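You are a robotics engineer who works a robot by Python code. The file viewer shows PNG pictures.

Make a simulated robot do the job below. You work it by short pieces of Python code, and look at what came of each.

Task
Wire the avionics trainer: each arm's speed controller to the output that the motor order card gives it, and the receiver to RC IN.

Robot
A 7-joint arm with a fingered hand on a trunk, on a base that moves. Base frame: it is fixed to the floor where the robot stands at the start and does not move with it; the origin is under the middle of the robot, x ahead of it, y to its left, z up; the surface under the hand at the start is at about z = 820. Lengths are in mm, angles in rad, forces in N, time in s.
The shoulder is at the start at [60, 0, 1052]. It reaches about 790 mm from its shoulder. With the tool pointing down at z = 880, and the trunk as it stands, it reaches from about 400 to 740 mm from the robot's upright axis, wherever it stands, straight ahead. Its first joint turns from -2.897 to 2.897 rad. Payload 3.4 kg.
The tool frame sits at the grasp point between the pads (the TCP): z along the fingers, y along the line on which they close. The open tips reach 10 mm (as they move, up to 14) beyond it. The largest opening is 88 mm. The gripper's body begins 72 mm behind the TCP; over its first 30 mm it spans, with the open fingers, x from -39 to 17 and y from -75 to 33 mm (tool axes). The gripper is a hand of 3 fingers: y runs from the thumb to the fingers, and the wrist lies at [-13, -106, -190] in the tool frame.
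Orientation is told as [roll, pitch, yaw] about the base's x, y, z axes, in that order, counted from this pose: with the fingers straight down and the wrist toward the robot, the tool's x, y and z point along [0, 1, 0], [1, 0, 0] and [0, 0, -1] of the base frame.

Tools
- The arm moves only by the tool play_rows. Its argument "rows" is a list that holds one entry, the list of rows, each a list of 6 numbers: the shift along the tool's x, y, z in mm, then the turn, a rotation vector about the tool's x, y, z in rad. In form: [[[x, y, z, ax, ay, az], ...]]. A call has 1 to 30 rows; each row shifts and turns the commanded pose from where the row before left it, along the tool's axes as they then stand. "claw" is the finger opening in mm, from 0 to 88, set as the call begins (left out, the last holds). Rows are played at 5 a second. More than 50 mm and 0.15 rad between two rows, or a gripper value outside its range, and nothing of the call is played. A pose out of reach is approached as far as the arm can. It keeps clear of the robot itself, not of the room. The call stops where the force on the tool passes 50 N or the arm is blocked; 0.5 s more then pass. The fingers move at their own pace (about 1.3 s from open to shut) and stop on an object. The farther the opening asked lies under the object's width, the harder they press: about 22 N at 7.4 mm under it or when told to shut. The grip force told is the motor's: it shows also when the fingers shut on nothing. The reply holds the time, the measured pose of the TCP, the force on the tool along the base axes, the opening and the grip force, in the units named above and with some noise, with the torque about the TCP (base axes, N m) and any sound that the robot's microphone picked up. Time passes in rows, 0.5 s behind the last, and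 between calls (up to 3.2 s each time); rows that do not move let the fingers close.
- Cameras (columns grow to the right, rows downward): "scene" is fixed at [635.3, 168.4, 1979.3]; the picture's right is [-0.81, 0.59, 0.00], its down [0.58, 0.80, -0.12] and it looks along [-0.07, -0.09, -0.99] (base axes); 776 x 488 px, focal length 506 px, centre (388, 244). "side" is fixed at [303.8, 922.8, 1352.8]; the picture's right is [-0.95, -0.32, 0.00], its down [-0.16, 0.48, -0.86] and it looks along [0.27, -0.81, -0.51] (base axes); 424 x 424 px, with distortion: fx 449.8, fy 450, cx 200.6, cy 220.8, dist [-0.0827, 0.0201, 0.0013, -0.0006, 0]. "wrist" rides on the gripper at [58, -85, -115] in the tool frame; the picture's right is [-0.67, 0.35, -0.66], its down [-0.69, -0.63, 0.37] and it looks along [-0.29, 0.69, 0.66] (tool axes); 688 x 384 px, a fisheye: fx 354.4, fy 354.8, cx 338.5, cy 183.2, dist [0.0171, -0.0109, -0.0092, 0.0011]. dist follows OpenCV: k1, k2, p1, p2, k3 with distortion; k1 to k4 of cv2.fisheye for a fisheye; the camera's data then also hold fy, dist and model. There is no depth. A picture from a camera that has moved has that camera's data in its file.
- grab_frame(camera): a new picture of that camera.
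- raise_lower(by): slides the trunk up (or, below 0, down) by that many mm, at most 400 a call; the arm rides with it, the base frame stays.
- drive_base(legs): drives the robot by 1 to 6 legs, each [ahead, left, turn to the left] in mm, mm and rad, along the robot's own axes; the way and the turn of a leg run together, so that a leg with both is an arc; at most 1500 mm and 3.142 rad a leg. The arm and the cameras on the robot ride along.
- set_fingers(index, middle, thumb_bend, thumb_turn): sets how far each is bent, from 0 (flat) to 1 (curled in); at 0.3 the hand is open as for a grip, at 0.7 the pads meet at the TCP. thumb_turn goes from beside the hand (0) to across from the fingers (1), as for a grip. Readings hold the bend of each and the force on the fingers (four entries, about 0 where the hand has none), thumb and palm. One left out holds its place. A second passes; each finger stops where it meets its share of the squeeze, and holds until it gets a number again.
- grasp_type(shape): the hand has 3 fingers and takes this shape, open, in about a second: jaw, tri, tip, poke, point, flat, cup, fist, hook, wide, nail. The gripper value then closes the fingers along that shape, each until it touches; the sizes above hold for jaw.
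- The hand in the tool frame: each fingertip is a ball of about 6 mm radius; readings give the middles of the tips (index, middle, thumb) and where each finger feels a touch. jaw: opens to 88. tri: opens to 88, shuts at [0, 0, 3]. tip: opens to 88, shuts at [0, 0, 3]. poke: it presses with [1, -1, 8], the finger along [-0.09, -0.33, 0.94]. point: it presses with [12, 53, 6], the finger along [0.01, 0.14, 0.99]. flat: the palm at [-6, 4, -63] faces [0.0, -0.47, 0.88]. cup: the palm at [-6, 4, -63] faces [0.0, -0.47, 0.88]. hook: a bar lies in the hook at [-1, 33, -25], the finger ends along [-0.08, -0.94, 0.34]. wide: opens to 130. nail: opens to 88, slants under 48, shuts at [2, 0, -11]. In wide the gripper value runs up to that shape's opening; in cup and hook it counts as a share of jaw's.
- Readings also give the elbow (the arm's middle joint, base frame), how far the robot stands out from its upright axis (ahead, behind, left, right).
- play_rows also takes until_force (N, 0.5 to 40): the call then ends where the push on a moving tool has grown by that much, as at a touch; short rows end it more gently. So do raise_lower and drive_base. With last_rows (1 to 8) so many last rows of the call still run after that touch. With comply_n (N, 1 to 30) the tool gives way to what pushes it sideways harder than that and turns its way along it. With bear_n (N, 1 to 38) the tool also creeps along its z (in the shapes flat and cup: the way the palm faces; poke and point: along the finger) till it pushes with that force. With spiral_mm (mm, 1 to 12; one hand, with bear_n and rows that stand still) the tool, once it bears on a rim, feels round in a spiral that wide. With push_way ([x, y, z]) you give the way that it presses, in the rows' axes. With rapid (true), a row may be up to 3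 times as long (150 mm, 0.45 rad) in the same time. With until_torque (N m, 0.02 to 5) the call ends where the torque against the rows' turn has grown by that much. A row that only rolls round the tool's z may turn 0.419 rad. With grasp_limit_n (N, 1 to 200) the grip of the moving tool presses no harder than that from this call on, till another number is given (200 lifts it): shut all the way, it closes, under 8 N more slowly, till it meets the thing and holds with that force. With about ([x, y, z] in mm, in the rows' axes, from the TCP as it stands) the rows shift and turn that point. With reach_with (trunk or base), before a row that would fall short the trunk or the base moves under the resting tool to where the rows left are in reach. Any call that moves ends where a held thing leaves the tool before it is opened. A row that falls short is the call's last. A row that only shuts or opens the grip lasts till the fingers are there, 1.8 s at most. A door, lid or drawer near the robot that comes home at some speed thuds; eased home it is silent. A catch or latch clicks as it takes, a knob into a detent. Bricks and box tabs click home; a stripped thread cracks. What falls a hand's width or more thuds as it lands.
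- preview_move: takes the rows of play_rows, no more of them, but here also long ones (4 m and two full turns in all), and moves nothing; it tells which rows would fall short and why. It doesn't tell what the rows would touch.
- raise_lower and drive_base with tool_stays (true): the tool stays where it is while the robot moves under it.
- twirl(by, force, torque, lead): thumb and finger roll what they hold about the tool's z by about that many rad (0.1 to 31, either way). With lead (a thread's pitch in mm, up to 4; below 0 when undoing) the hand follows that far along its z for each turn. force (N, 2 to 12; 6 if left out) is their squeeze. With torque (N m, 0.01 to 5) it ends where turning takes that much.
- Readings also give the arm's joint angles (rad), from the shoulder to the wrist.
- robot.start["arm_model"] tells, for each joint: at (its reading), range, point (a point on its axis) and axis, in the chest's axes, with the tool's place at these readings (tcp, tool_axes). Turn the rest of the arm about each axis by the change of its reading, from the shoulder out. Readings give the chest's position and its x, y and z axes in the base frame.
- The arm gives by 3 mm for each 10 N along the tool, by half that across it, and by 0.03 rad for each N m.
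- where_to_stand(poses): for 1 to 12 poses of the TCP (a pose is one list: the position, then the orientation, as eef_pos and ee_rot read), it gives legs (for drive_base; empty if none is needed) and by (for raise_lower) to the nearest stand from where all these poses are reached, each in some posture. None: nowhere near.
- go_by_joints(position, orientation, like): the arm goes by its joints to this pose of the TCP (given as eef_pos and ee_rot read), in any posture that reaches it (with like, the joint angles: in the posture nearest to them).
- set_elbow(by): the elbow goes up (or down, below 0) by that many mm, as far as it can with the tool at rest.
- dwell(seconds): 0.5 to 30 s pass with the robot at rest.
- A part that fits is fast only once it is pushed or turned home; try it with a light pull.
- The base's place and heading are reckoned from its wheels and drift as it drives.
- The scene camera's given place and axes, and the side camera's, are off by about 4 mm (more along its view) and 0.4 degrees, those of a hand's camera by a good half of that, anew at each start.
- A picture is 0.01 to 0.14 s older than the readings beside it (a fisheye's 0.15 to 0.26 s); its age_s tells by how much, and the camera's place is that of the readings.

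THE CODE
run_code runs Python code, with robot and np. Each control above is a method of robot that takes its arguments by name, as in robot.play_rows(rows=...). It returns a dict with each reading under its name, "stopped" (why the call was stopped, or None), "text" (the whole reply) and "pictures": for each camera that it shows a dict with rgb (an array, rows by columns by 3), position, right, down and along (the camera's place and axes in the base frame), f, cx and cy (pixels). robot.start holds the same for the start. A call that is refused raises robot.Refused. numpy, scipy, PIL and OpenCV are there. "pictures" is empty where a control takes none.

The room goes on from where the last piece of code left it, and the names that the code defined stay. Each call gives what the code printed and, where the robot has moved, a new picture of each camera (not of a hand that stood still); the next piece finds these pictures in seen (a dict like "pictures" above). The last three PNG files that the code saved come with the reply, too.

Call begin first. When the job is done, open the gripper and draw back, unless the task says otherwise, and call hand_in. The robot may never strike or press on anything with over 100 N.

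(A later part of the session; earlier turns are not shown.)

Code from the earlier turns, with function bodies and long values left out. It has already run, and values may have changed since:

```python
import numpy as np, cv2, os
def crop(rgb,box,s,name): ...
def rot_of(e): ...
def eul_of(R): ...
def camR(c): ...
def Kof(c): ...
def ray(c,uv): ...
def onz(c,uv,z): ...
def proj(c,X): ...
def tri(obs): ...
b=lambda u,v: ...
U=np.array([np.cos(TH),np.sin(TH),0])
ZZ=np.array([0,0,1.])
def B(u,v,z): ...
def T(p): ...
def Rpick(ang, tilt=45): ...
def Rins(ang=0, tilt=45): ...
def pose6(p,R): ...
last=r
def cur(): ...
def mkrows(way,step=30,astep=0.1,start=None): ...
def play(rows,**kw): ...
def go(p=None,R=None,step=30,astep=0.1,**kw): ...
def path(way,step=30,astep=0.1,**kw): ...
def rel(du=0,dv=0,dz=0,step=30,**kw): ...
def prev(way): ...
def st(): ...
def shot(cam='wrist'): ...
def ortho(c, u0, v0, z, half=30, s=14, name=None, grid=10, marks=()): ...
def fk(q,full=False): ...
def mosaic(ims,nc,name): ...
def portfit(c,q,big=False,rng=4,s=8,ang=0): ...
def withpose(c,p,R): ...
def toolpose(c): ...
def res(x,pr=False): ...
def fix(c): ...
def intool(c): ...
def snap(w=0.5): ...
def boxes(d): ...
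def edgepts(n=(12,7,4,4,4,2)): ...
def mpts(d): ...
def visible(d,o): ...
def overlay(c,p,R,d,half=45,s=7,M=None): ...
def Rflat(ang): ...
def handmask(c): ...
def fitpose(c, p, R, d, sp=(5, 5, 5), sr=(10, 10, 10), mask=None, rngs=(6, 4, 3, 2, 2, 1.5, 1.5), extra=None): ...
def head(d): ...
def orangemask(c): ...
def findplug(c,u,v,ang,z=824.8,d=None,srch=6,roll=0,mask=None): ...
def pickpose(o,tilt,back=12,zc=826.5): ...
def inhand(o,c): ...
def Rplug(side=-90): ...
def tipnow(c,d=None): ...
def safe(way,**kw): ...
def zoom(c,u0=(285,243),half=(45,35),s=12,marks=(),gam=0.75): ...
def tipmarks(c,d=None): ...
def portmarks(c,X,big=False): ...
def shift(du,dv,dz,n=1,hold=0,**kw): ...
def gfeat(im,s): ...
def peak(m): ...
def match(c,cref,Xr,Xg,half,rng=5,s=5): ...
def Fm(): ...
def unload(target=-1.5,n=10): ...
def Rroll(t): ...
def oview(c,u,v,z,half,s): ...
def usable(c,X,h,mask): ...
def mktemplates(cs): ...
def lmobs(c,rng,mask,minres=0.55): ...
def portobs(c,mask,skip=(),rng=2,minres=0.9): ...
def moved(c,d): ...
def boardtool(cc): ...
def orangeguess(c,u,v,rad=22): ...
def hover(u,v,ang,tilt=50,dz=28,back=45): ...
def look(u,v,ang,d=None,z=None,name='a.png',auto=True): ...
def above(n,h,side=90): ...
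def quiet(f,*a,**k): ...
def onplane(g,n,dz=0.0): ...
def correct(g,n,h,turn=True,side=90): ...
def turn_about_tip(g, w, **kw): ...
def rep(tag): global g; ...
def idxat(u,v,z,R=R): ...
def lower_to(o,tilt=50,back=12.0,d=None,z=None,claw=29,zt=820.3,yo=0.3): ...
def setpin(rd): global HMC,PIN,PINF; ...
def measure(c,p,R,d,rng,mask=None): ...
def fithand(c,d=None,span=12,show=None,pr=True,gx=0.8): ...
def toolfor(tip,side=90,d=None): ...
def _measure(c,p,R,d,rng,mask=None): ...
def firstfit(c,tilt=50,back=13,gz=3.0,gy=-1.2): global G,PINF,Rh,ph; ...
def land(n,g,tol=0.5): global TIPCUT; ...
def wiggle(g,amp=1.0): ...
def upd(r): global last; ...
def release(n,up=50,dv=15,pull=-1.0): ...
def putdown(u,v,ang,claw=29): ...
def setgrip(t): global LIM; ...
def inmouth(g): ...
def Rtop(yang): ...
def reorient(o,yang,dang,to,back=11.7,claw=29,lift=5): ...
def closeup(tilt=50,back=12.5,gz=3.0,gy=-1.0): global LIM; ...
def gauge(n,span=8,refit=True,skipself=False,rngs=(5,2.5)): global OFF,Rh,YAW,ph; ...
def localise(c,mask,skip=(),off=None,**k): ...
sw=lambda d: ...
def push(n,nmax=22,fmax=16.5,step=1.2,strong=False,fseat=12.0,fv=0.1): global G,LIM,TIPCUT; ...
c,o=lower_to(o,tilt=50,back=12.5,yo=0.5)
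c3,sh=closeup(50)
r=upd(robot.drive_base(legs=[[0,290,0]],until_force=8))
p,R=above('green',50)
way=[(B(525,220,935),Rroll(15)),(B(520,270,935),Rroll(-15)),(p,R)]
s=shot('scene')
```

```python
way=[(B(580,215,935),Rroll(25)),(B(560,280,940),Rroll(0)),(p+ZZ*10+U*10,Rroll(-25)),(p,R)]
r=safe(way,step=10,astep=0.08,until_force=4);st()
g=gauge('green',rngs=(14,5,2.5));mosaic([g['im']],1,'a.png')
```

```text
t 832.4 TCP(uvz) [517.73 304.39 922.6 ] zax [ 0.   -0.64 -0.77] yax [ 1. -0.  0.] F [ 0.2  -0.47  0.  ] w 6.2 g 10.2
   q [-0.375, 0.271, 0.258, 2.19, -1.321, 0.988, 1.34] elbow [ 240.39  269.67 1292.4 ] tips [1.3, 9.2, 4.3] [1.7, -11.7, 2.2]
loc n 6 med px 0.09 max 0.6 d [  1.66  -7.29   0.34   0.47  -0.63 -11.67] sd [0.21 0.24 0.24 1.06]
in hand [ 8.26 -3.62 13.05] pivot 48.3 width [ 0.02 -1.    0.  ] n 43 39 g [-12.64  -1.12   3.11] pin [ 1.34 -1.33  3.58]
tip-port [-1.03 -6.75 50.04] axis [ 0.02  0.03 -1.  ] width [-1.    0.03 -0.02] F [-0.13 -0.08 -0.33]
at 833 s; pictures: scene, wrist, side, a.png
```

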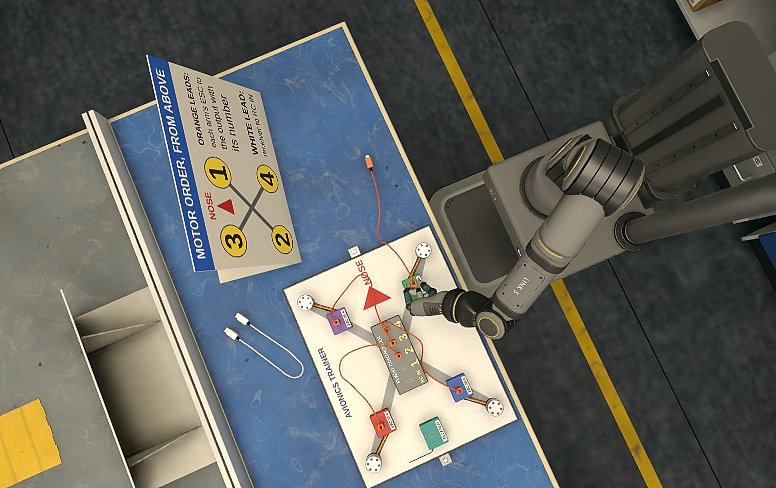

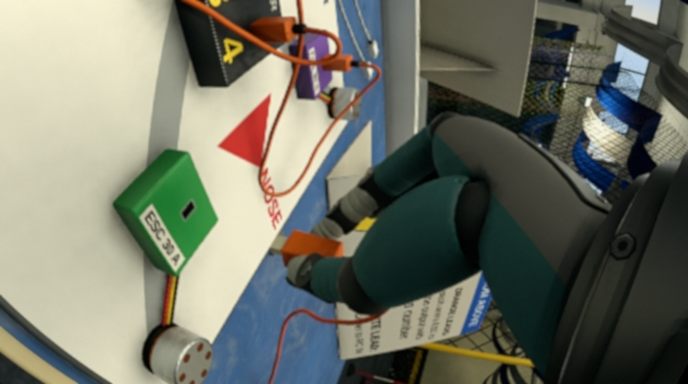

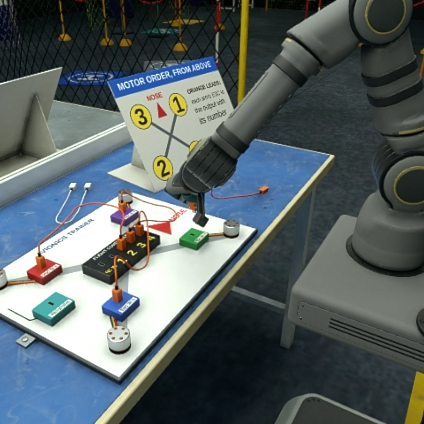

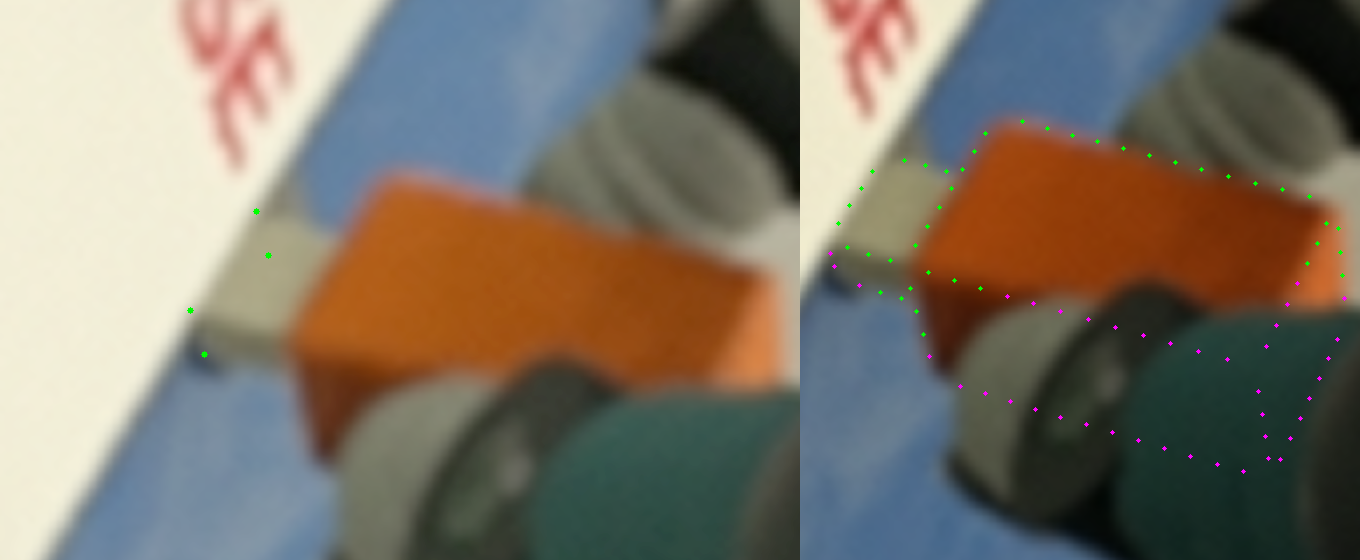

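```python
correct(g,'green',12);g=gauge('green');correct(g,'green',4);g=gauge('green',4);g=land('green',g);st()
```

```text
loc n 4 med px 0.46 max 1.1 d [  1.71  -7.33   0.23  -0.13  -0.72 -11.6 ] sd [0.24 0.41 0.33 1.57]
in hand [ 8.49 -4.65 13.1 ] pivot 48.9 width [-0.06 -1.   -0.02] n 49 41 g [-12.9   -1.2    2.84] pin [ 1.42 -1.57  3.58]
tip-port [-1.58  1.74 12.13] axis [-0.06 -0.01 -1.  ] width [-1.   -0.04  0.06] F [ 0.05  0.11 -0.21]
loc n 3 med px 0.34 max 1.4 d [  1.57  -7.03  -0.01   0.21  -0.04 -10.75] sd [0.22 0.42 0.3  1.58]
in hand [ 9.97 -3.2  13.56] pivot 46.5 width [ 0.04 -1.    0.01] n 47 38 g [-13.93  -0.53   2.76] pin [ 1.56 -1.73  3.59]
tip-port [ 2.9  -0.56  1.  ] axis [ 0.05  0.04 -1.  ] width [-1.    0.03 -0.05] F [ 0.12  0.38 -0.35]
  tip [-0.31  0.65  2.12] axis [0.05 0.04]
  tip [-0.21  0.17  2.46] axis [0.03 0.04]
  tip [ 0.67 -0.63  0.5 ] axis [0.03 0.07]
  tip [ 1.28 -1.23  1.14] axis [0.03 0.03]
  tip [0.05 0.13 1.83] axis [0.03 0.03]
loc n 3 med px 0.34 max 1.6 d [ 2.54 -6.34 -0.58  0.55 -0.06 -9.59] sd [0.24 0.43 0.3  1.6 ]
in hand [ 9.01 -3.79 13.11] pivot 49.8 width [ 0.02 -1.    0.01] n 40 36 g [-12.77  -0.58   2.85] pin [ 2.12 -2.1   3.55]
tip-port [-0.03 -0.55 -1.08] axis [ 0.04 -0.02 -1.  ] width [-1.    0.02 -0.04] F [-0.65 -0.47  0.59]
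pinch [-0.16  2.63 19.32]
t 846.8 TCP(uvz) [518.39 309.44 873.4 ] zax [ 0.01 -0.66 -0.75] yax [1.   0.   0.02] F [-0.65 -0.47  0.59] w 6.7 g 10.1
   q [-0.428, 0.45, 0.232, 2.175, -1.457, 1.011, 1.545] elbow [ 274.07  292.99 1273.  ] tips [3.1, 7.2, 4.6] [1.8, -12.7, 2.8]
at 847 s; pictures: scene, wrist, side, a.png
```

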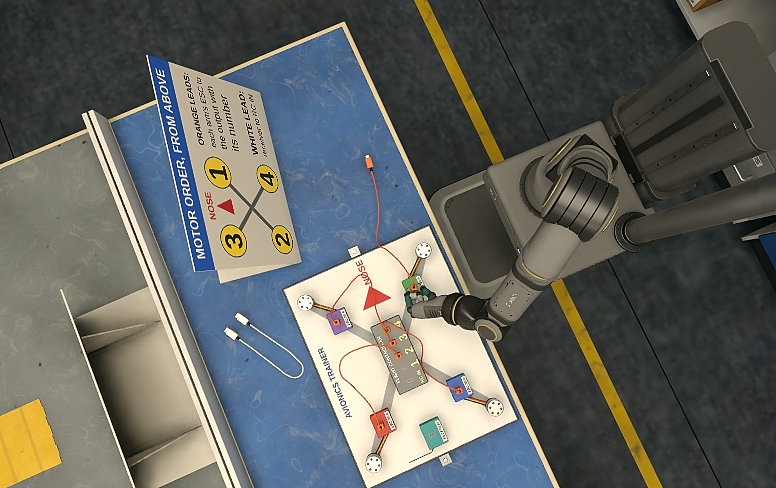

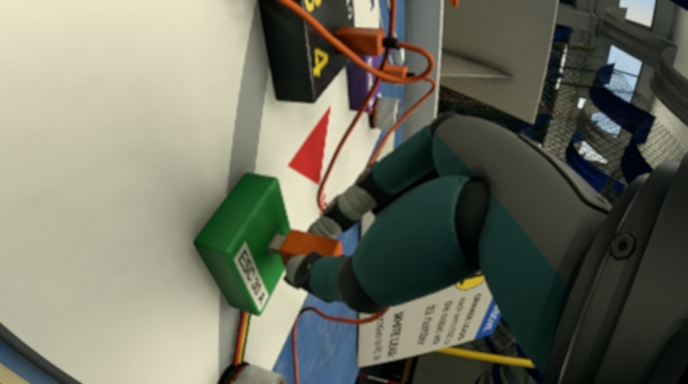

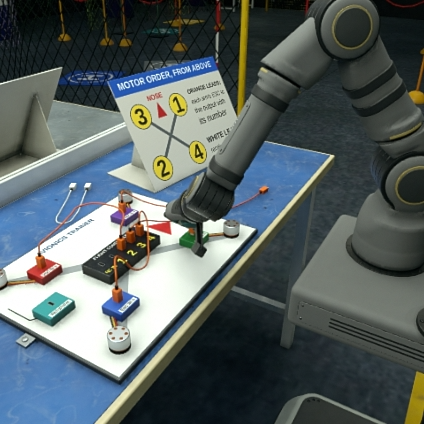

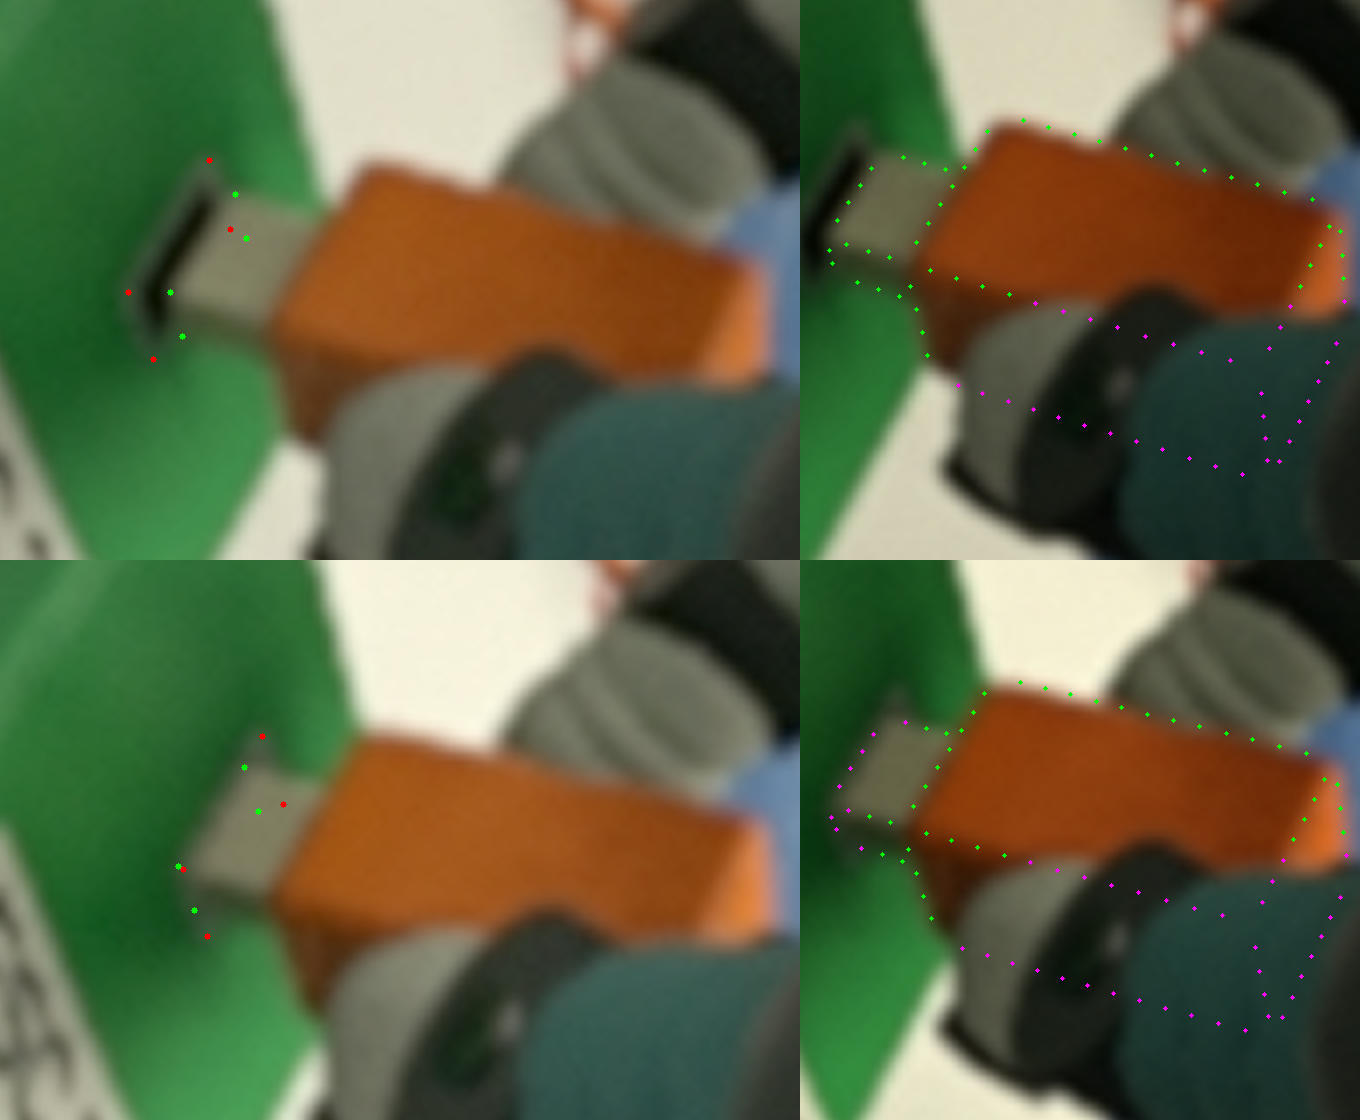

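```python
ok=push('green');print(ok);st()
```

```text
0 F [ 0.14 -0.23 -0.37] tip [-0.91  0.13 -0.95] axis [0.05 0.04] gx -12.4 grip 10.3 
1 F [ 0.65 -0.08  1.86] tip [-0.5  -0.49 -1.36] axis [ 0.04 -0.02] gx -12.3 grip 9.7 
2 F [ 0.3  -0.48  2.69] tip [-1.14  0.63 -0.54] axis [ 0.03 -0.05] gx -12.0 grip 21.6 
3 F [0.82 0.16 4.87] tip [-0.53 -0.15 -1.45] axis [ 0.04 -0.05] gx -11.8 grip 10.7 
  rocked [-1.64  0.49  4.28]
4 F [-0.63  0.44  5.5 ] tip [ 0.48 -0.78 -2.56] axis [0.02 0.01] gx -11.7 grip 10.5 
5 F [0.07 0.74 6.47] tip [-0.18  0.19 -2.71] axis [0.04 0.04] gx -11.7 grip 11.0 
6 F [-0.27  0.9   6.77] tip [ 0.48 -0.7  -3.79] axis [0.04 0.  ] gx -11.6 grip 18.1 
7 F [-0.45  1.26  8.84] tip [ 0.41 -0.55 -3.83] axis [0.03 0.02] gx -11.3 grip 17.9 
8 F [-0.13  0.96  7.03] tip [ 0.53 -0.43 -6.14] axis [0.02 0.01] gx -11.3 grip 18.3 [(866.7, 'snap')]
9 F [-0.34  2.28 10.25] tip [ 0.8  -0.97 -7.22] axis [ 0.04 -0.04] gx -11.2 grip 18.6 [(866.7, 'snap')]
10 F [ 0.15  2.97 11.21] tip [ 0.83 -1.15 -7.28] axis [ 0.04 -0.05] gx -11.1 grip 18.0 [(866.7, 'snap')]
11 F [-0.43  2.4  14.72] tip [ 0.8  -1.46 -7.38] axis [ 0.03 -0.05] gx -10.7 grip 18.3 [(866.7, 'snap')]
True
t 872.9 TCP(uvz) [519.04 311.21 862.1 ] zax [ 0.02 -0.66 -0.75] yax [1.   0.   0.03] F [-1.    1.61 14.69] w 6.4 g 18.5
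   q [-0.438, 0.489, 0.222, 2.166, -1.485, 1.012, 1.587] elbow [ 279.    299.14 1268.4 ] tips [1.3, 7.7, 3.3] [0.5, -12.5, 3.5]
at 873 s; pictures: scene, wrist, side, c.png
```

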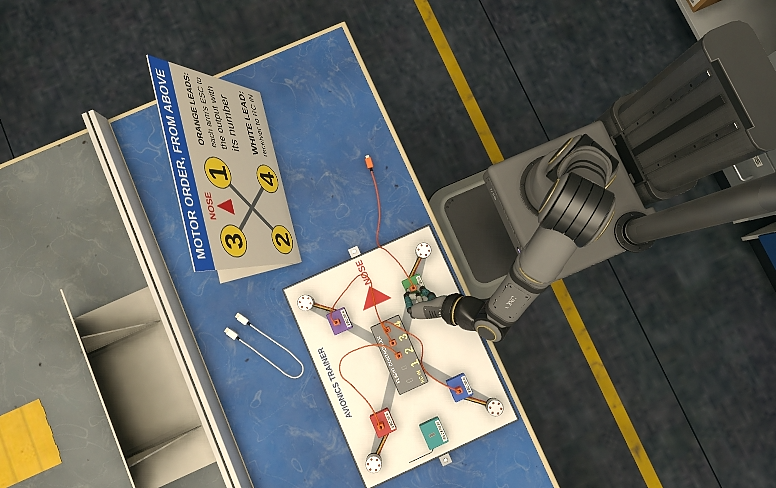

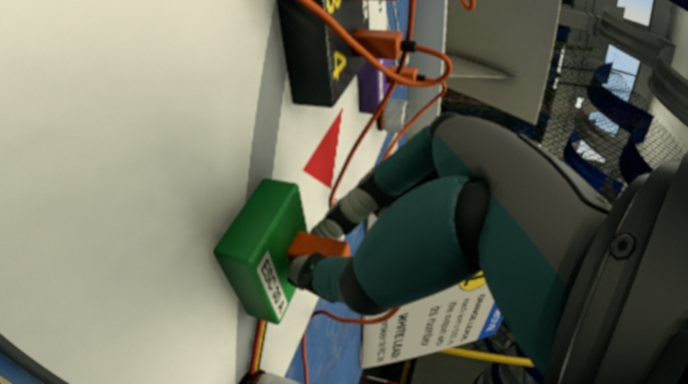

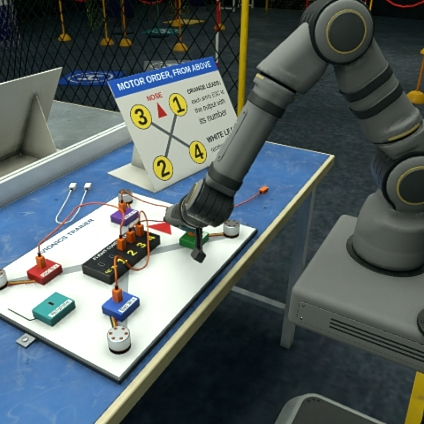

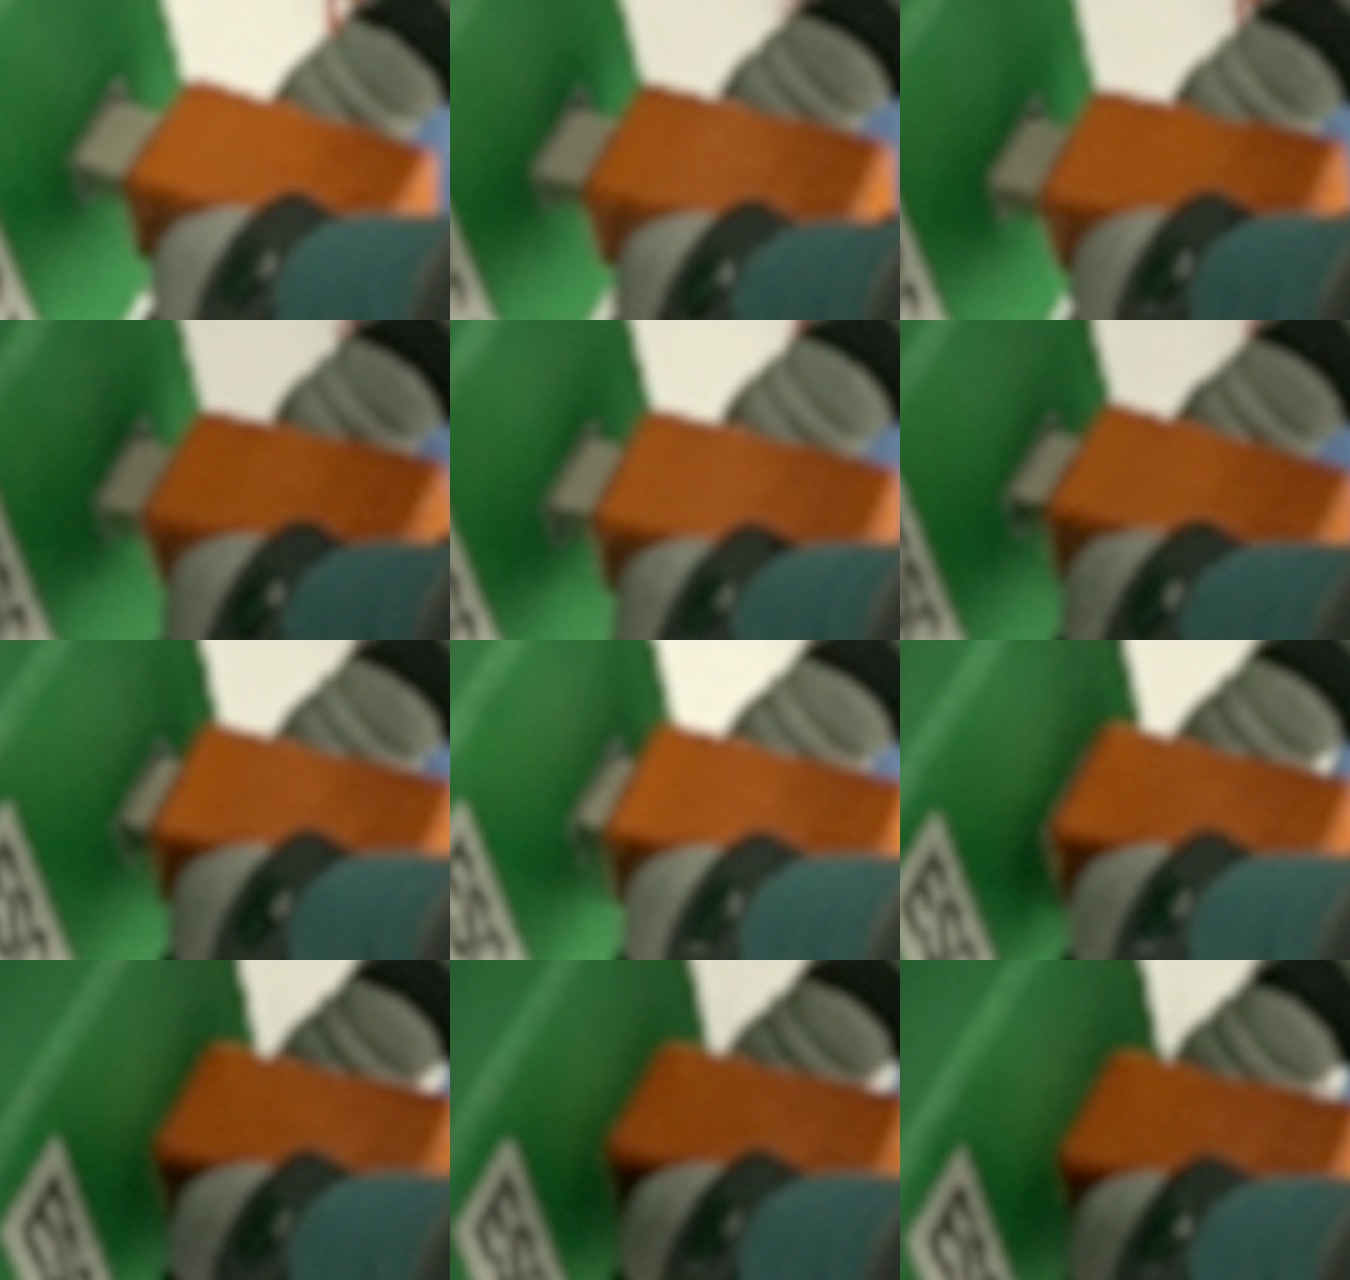

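```python
release('green',up=75,dv=10);LIM=10;st()
s=shot('scene');ortho(s,520,100,826,(130,160),3,'a.png',grid=40);
```

```text
pull [ 0.59  1.55 -0.47]
t 879.9 TCP(uvz) [518.18 322.48 878.  ] zax [ 0.02 -0.66 -0.75] yax [ 1.   -0.    0.02] F [ 0.09  0.15 -0.27] w 28.5 g 0.0
   q [-0.447, 0.454, 0.243, 2.149, -1.426, 1.033, 1.525] elbow [ 271.38  296.5  1272.8 ] tips [0.1, 19.5, 2.8] [-0.1, -21.8, 3.1]
t 882.3 TCP(uvz) [516.65 344.55 966.6 ] zax [ 0.02 -0.66 -0.75] yax [1.   0.   0.02] F [-0.62 -0.44 -0.3 ] w 28.5 g 0.0
   q [-0.443, 0.241, 0.302, 2.068, -1.203, 1.126, 1.218] elbow [ 226.78  275.98 1297.7 ] tips [0.1, 19.5, 2.8] [-0.1, -21.8, 3.1]
at 882 s; pictures: scene, wrist, side, b.png, a.png
```

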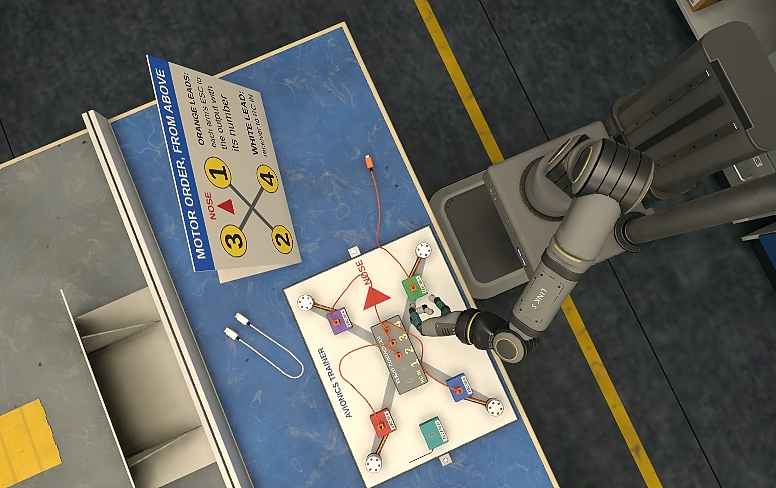

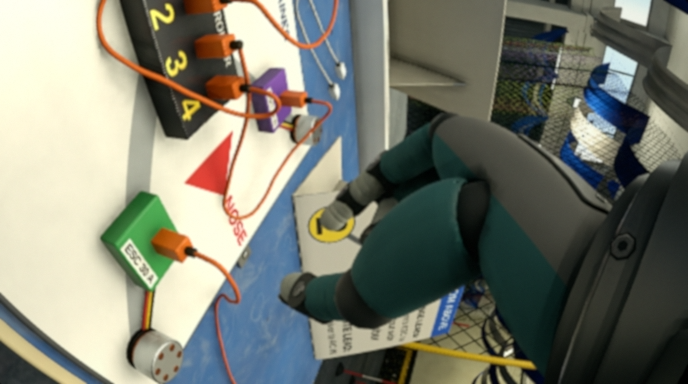

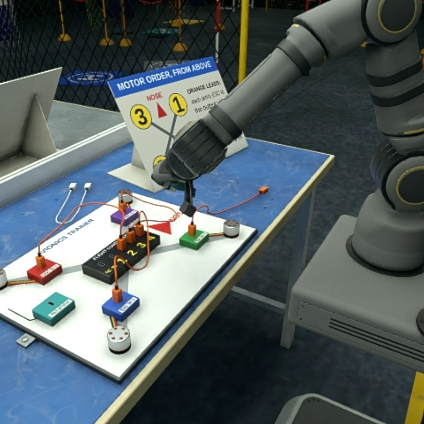

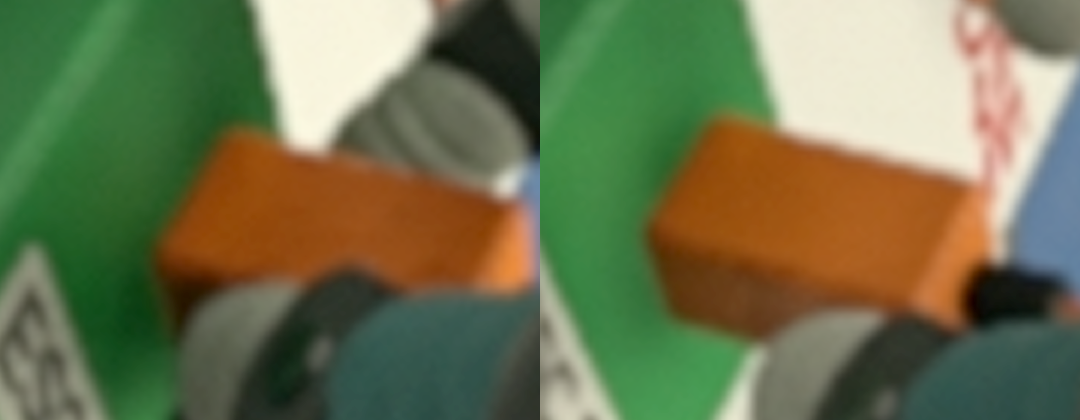

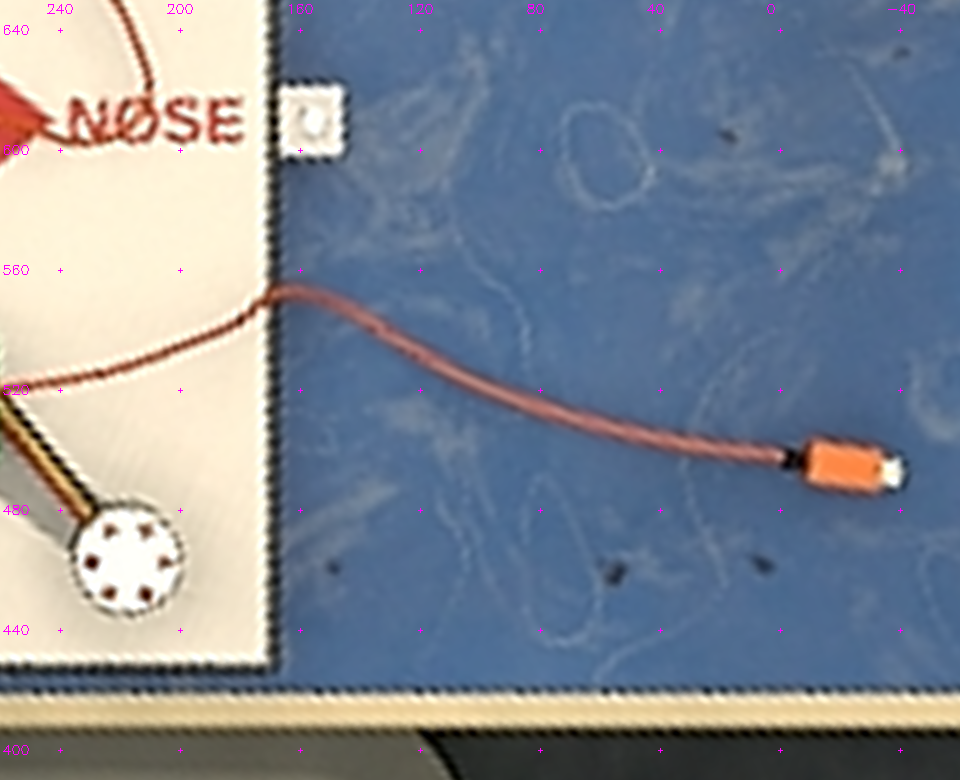

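```python
w0=[(B(510,300,1010),Rroll(-20)),(B(505,120,980),Rroll(0))]
for a in(-98,-75,-60,-45,-30):
    for (u,v) in((497,0),(590,40)):
        way=w0+[(B(u,v+20,920),Rpick(20,25)),(B(u,v+20,900),Rpick(a,40)),(B(u,v,829),Rpick(a,50))]
        print(a,u,v,prev(way)[:200].replace('\n',' | '))
for y in(172,150,130):
    print('top',y,prev(w0+[(B(497,0,920),Rtop(80)),(B(497,0,900),Rtop(y)),(B(497,0,831),Rtop(y))])[:200].replace('\n',' | '))
```

```text
-98 497 0 every row is in reach | fingertips at the last pose, as now bent (base frame): [[467.0, -100.0, 827.0], [502.0, -72.0, 849.0], [506.0, -114.0, 827.0]]
-98 590 40 would fall short: row 5 (row 5: joint 6, 7 at its end (1 is at the shoulder); short by 74.0 mm and 0.175 rad; no clear posture reaches the last pose from here; it does with the base 100.0 mm ahead and
-75 497 0 every row is in reach | fingertips at the last pose, as now bent (base frame): [[467.0, -108.0, 827.0], [488.0, -68.0, 849.0], [508.0, -105.0, 827.0]]
-75 590 40 every row is in reach | fingertips at the last pose, as now bent (base frame): [[566.0, -88.0, 827.0], [587.0, -49.0, 848.0], [607.0, -86.0, 827.0]]
-60 497 0 every row is in reach | fingertips at the last pose, as now bent (base frame): [[468.0, -113.0, 827.0], [479.0, -69.0, 849.0], [507.0, -100.0, 827.0]]
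-60 590 40 every row is in reach | fingertips at the last pose, as now bent (base frame): [[568.0, -93.0, 827.0], [578.0, -49.0, 848.0], [607.0, -80.0, 827.0]]
-45 497 0 every row is in reach | fingertips at the last pose, as now bent (base frame): [[471.0, -117.0, 827.0], [470.0, -73.0, 849.0], [506.0, -95.0, 827.0]]
-45 590 40 every row is in reach | fingertips at the last pose, as now bent (base frame): [[571.0, -97.0, 827.0], [569.0, -53.0, 848.0], [605.0, -75.0, 827.0]]
-30 497 0 every row is in reach | fingertips at the last pose, as now bent (base frame): [[475.0, -121.0, 827.0], [462.0, -78.0, 849.0], [503.0, -90.0, 827.0]]
-30 590 40 every row is in reach | fingertips at the last pose, as now bent (base frame): [[574.0, -101.0, 827.0], [562.0, -58.0, 848.0], [602.0, -70.0, 827.0]]
top 172 every row is in reach | fingertips at the last pose, as now bent (base frame): [[468.0, -97.0, 828.0], [492.0, -98.0, 871.0], [507.0, -111.0, 828.0]]
top 150 every row is in reach | fingertips at the last pose, as now bent (base frame): [[472.0, -91.0, 828.0], [494.0, -100.0, 871.0], [502.0, -118.0, 828.0]]
top 130 every row is in reach | fingertips at the last pose, as now bent (base frame): [[477.0, -87.0, 828.0], [495.0, -103.0, 871.0], [497.0, -123.0, 828.0]]
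at 882 s; pictures: scene, wrist, side
```

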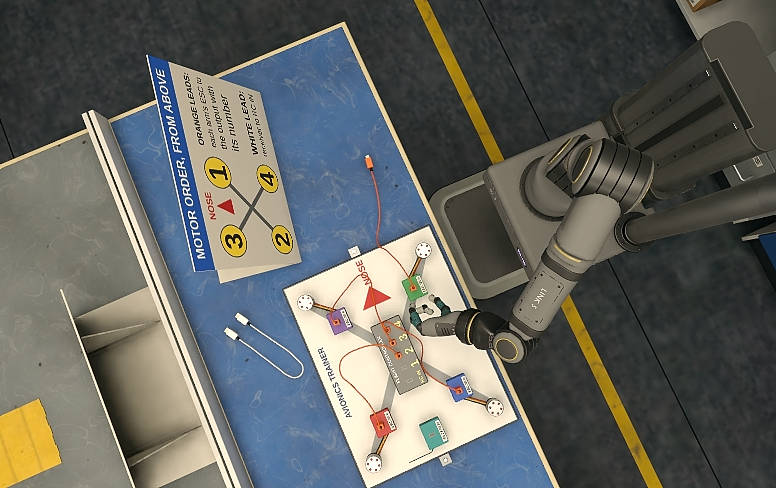

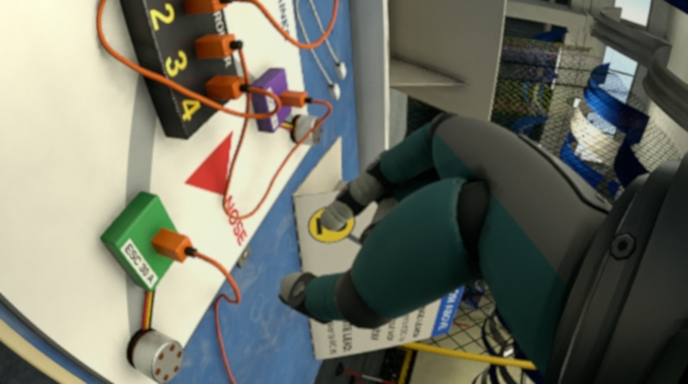

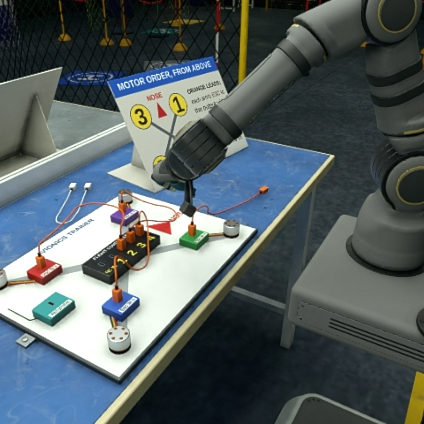

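```python
way=w0+[(B(497,40,940),Rpick(20,25)),(B(497,45,920),Rpick(-45,40))]
r=safe(way,step=25,astep=0.12,until_force=8);st()
p,R=hover(495,-12,-98,dz=70,back=50);print(prev([(p,R),(B(497,0,829),R)]))
r=safe([(p,R)],step=15,astep=0.08,until_force=8);st();p_,R_=cur();print('wrist',T(p_+R_@[-13,-106,-190]))
```

```text
t 898.9 TCP(uvz) [498.88  45.31 919.4 ] zax [ 0.45 -0.46 -0.76] yax [-0.71 -0.71  0.  ] F [-1.1   0.38 -0.1 ] w 28.5 g 0.0
   q [1.991, -1.234, 1.688, 2.159, 0.469, 0.714, 2.154] elbow [ 277.82  439.36 1135.6 ] tips [0.1, 19.5, 2.8] [-0.1, -21.8, 3.1]
would fall short: row 2 (row 2: joint 2, 7 at its end (1 is at the shoulder); short by 40.0 mm and 0.0 rad; another posture of the arm reaches the last pose; with reach_with the robot looks for a place from which the rows are in reach)
fingertips at the last pose, as now bent (base frame): [[466.0, -99.0, 827.0], [501.0, -71.0, 849.0], [504.0, -113.0, 827.0]]
t 901.8 TCP(uvz) [501.95  36.15 896.1 ] zax [-0.11 -0.75 -0.65] yax [-0.99  0.14  0.  ] F [ 0.1  -0.49  0.  ] w 28.5 g 0.0
   q [2.529, -1.463, 1.822, 1.372, 0.412, 1.614, 2.958] elbow [ 377.75  351.11 1072.6 ] tips [0.1, 19.5, 2.8] [-0.1, -21.8, 3.1]
wrist [ 628.83  172.6  1009.19]
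at 902 s; pictures: scene, wrist, side
```

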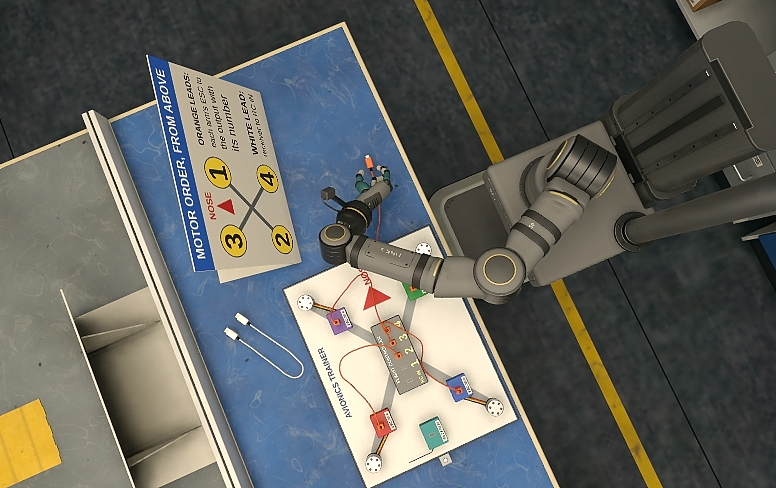

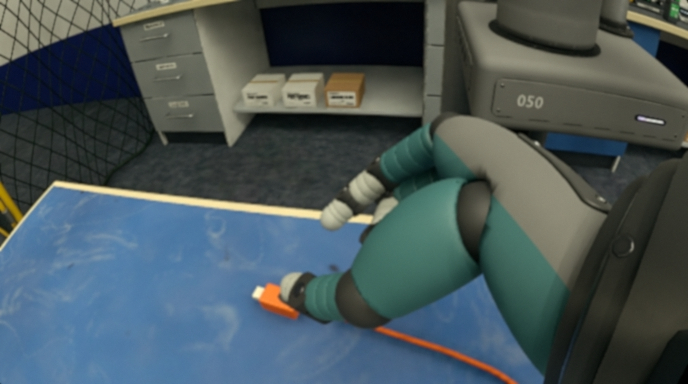

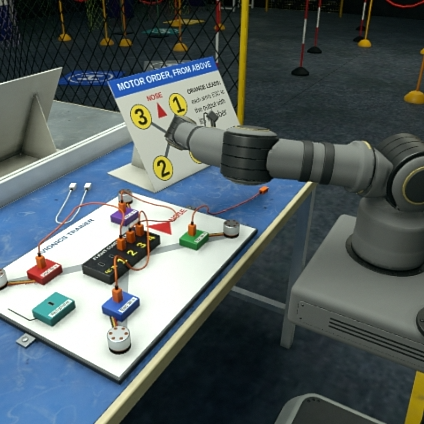

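```python
c,o=look(495,-12,-98)
print([ (round(j['range'][0],2),round(j['range'][1],2)) for j in robot.start['arm_model']['joints']] if 'joints' in robot.start['arm_model'] else robot.start['arm_model'])
```

```text
plug front [492.99 -12.19 825.2 ] head -97.4 46 44
{'at': [-0.27821, -0.56025, -0.7751, 2.04587, -0.08954, 0.93375, -0.49777], 'range': [[-2.86234, 2.86234], [-1.46608, 2.05949], [-2.56563, 2.56563], [0.03491, 2.56563], [-2.86234, 2.86234], [-2.00713, 2.00713], [-3.00197, 3.00197]], 'point': [[60.8, -0.2, -153.2], [60.9, -0.2, 0.3], [21.0, -11.6, 66.5], [-45.4, -55.6, 234.0], [42.8, -106.2, 260.7], [237.5, -187.3, 249.9], [279.6, -187.2, 194.0]], 'axis': [[-0.0008, 0.0002, -1.0], [-0.2746, 0.9615, 0.0004], [-0.5102, -0.1461, 0.8475], [0.3742, 0.8496, 0.3717], [0.922, -0.3839, -0.0508], [0.3816, 0.8785, 0.2873], [0.6012, 0.0002, -0.7991]], 'slides': [False, False, False, False, False, False, False], 'tcp': [343.3, -174.5, 60.0], 'tool_axes': [[0.0, 1.0, 0.0003], [1.0, 0.0, -0.0008], [-0.0008, 0.0003, -1.0]]}
at 902 s; pictures: scene, wrist, side, a.png
```

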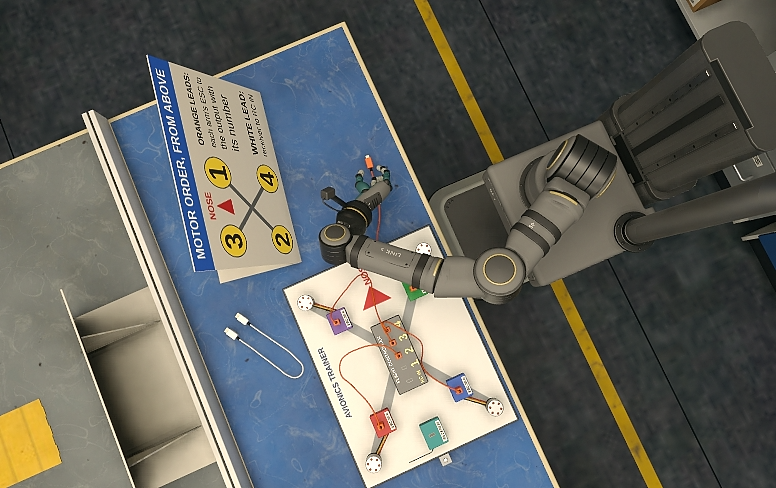

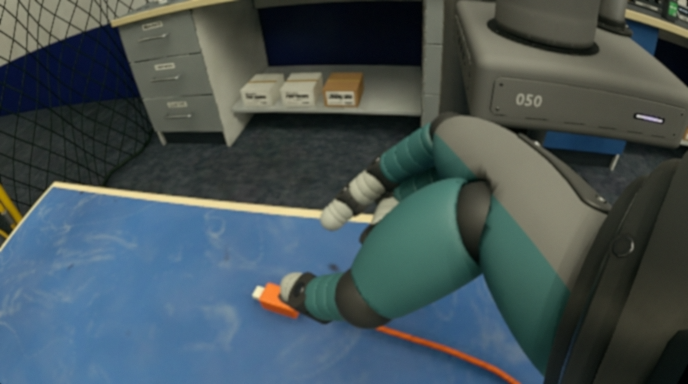

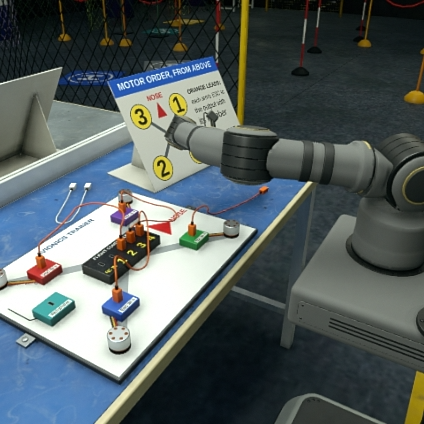

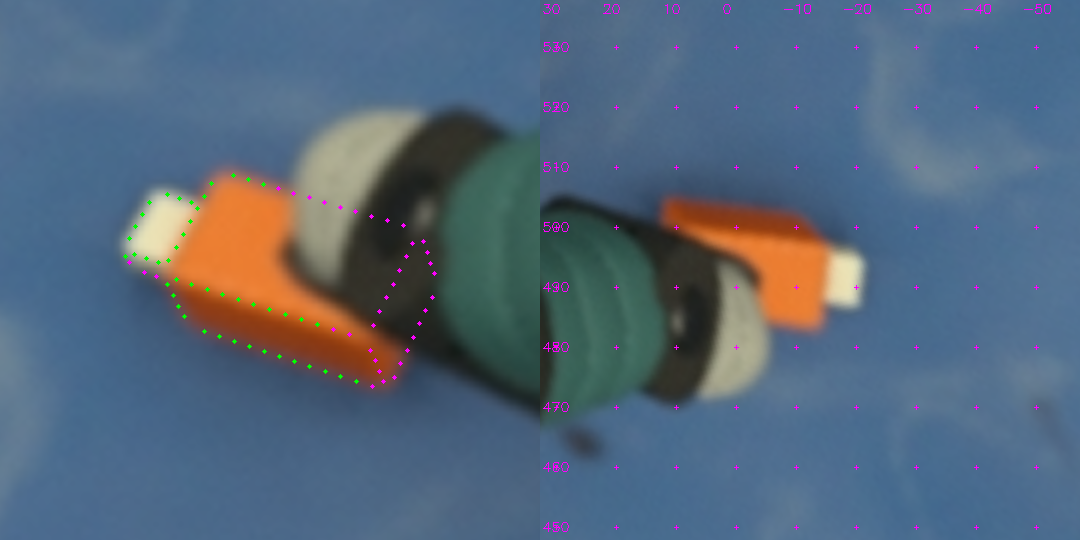

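```python
R=Rpick(-97.4,50)
for dz in(60,70,80,90):
    print(dz,prev([(B(495,1,852+dz),R),(B(495,1,836+dz),R),(B(498,-3,824+dz),R),(B(492,4,824+dz),R)])[:160])
```

```text
60 every row is in reach
fingertips at the last pose, as now bent (base frame): [[462.0, -93.0, 882.0], [496.0, -65.0, 903.0], [500.0, -107.0, 882.0]]
70 every row is in reach
fingertips at the last pose, as now bent (base frame): [[462.0, -93.0, 892.0], [496.0, -65.0, 913.0], [501.0, -107.0, 892.0]]
80 every row is in reach
fingertips at the last pose, as now bent (base frame): [[462.0, -93.0, 902.0], [496.0, -65.0, 923.0], [501.0, -107.0, 902.0]]
90 every row is in reach
fingertips at the last pose, as now bent (base frame): [[462.0, -93.0, 912.0], [496.0, -65.0, 933.0], [501.0, -107.0, 912.0]]
at 902 s; pictures: scene, wrist, side
```

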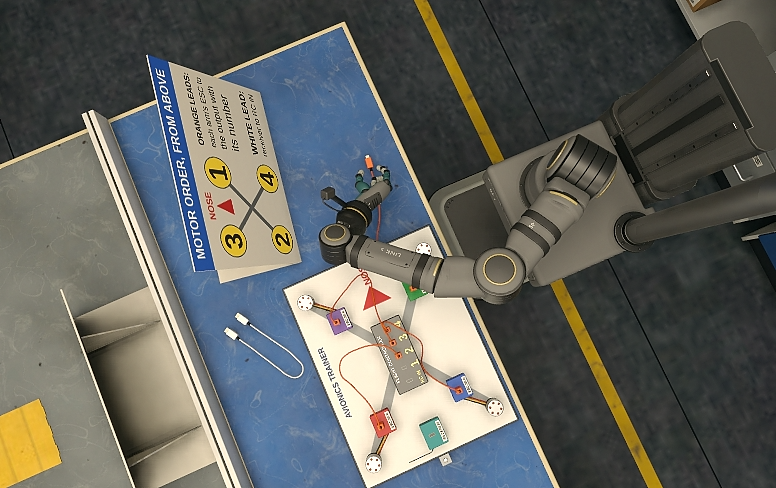

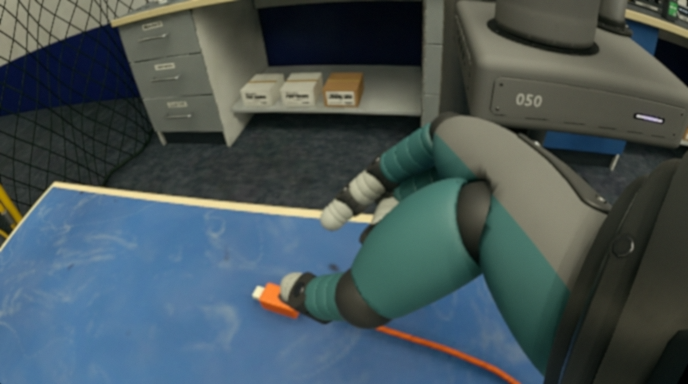

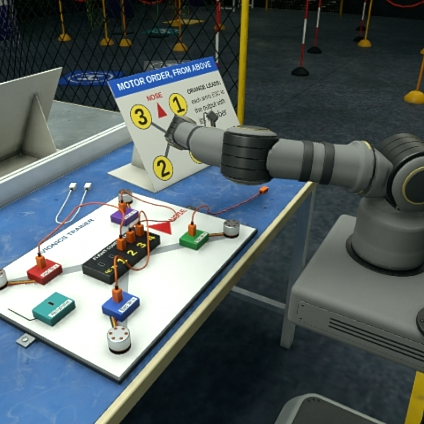

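```python
safe([(B(497,20,935),R)],step=15);r=upd(robot.raise_lower(by=-70,until_force=6));print(r['stopped'],last['chest position']);st()
safe([hover(493,-12,-97.4,dz=30,back=40)],step=10);c,o=look(493,-12,-97.4);st()
s2=shot('side');crop(s2['rgb'],(60,80,424,330),3.5,'b.png')
```

```text
None [134.2, 206.6, 989.9]
t 908.2 TCP(uvz) [496.13  19.78 864.2 ] zax [-0.1  -0.76 -0.64] yax [-0.99  0.13  0.  ] F [ 0.02 -0.1  -1.2 ] w 28.5 g 0.1
   q [2.527, -1.417, 1.77, 1.419, 0.367, 1.595, 2.889] elbow [ 378.19  349.06 1022.5 ] tips [0.1, 19.5, 2.8] [-0.1, -21.8, 3.1]
plug front [494.22 -11.15 825.18] head -98.2 58 54
t 909.7 TCP(uvz) [498.33  27.2  854.3 ] zax [-0.1  -0.76 -0.64] yax [-0.99  0.13  0.  ] F [-0.29 -0.08 -0.03] w 28.5 g 0.1
   q [2.529, -1.401, 1.826, 1.408, 0.344, 1.588, 2.943] elbow [ 379.05  349.34 1029.5 ] tips [0.1, 19.5, 2.8] [-0.1, -21.8, 3.1]
at 910 s; pictures: scene, wrist, side, a.png, b.png
```

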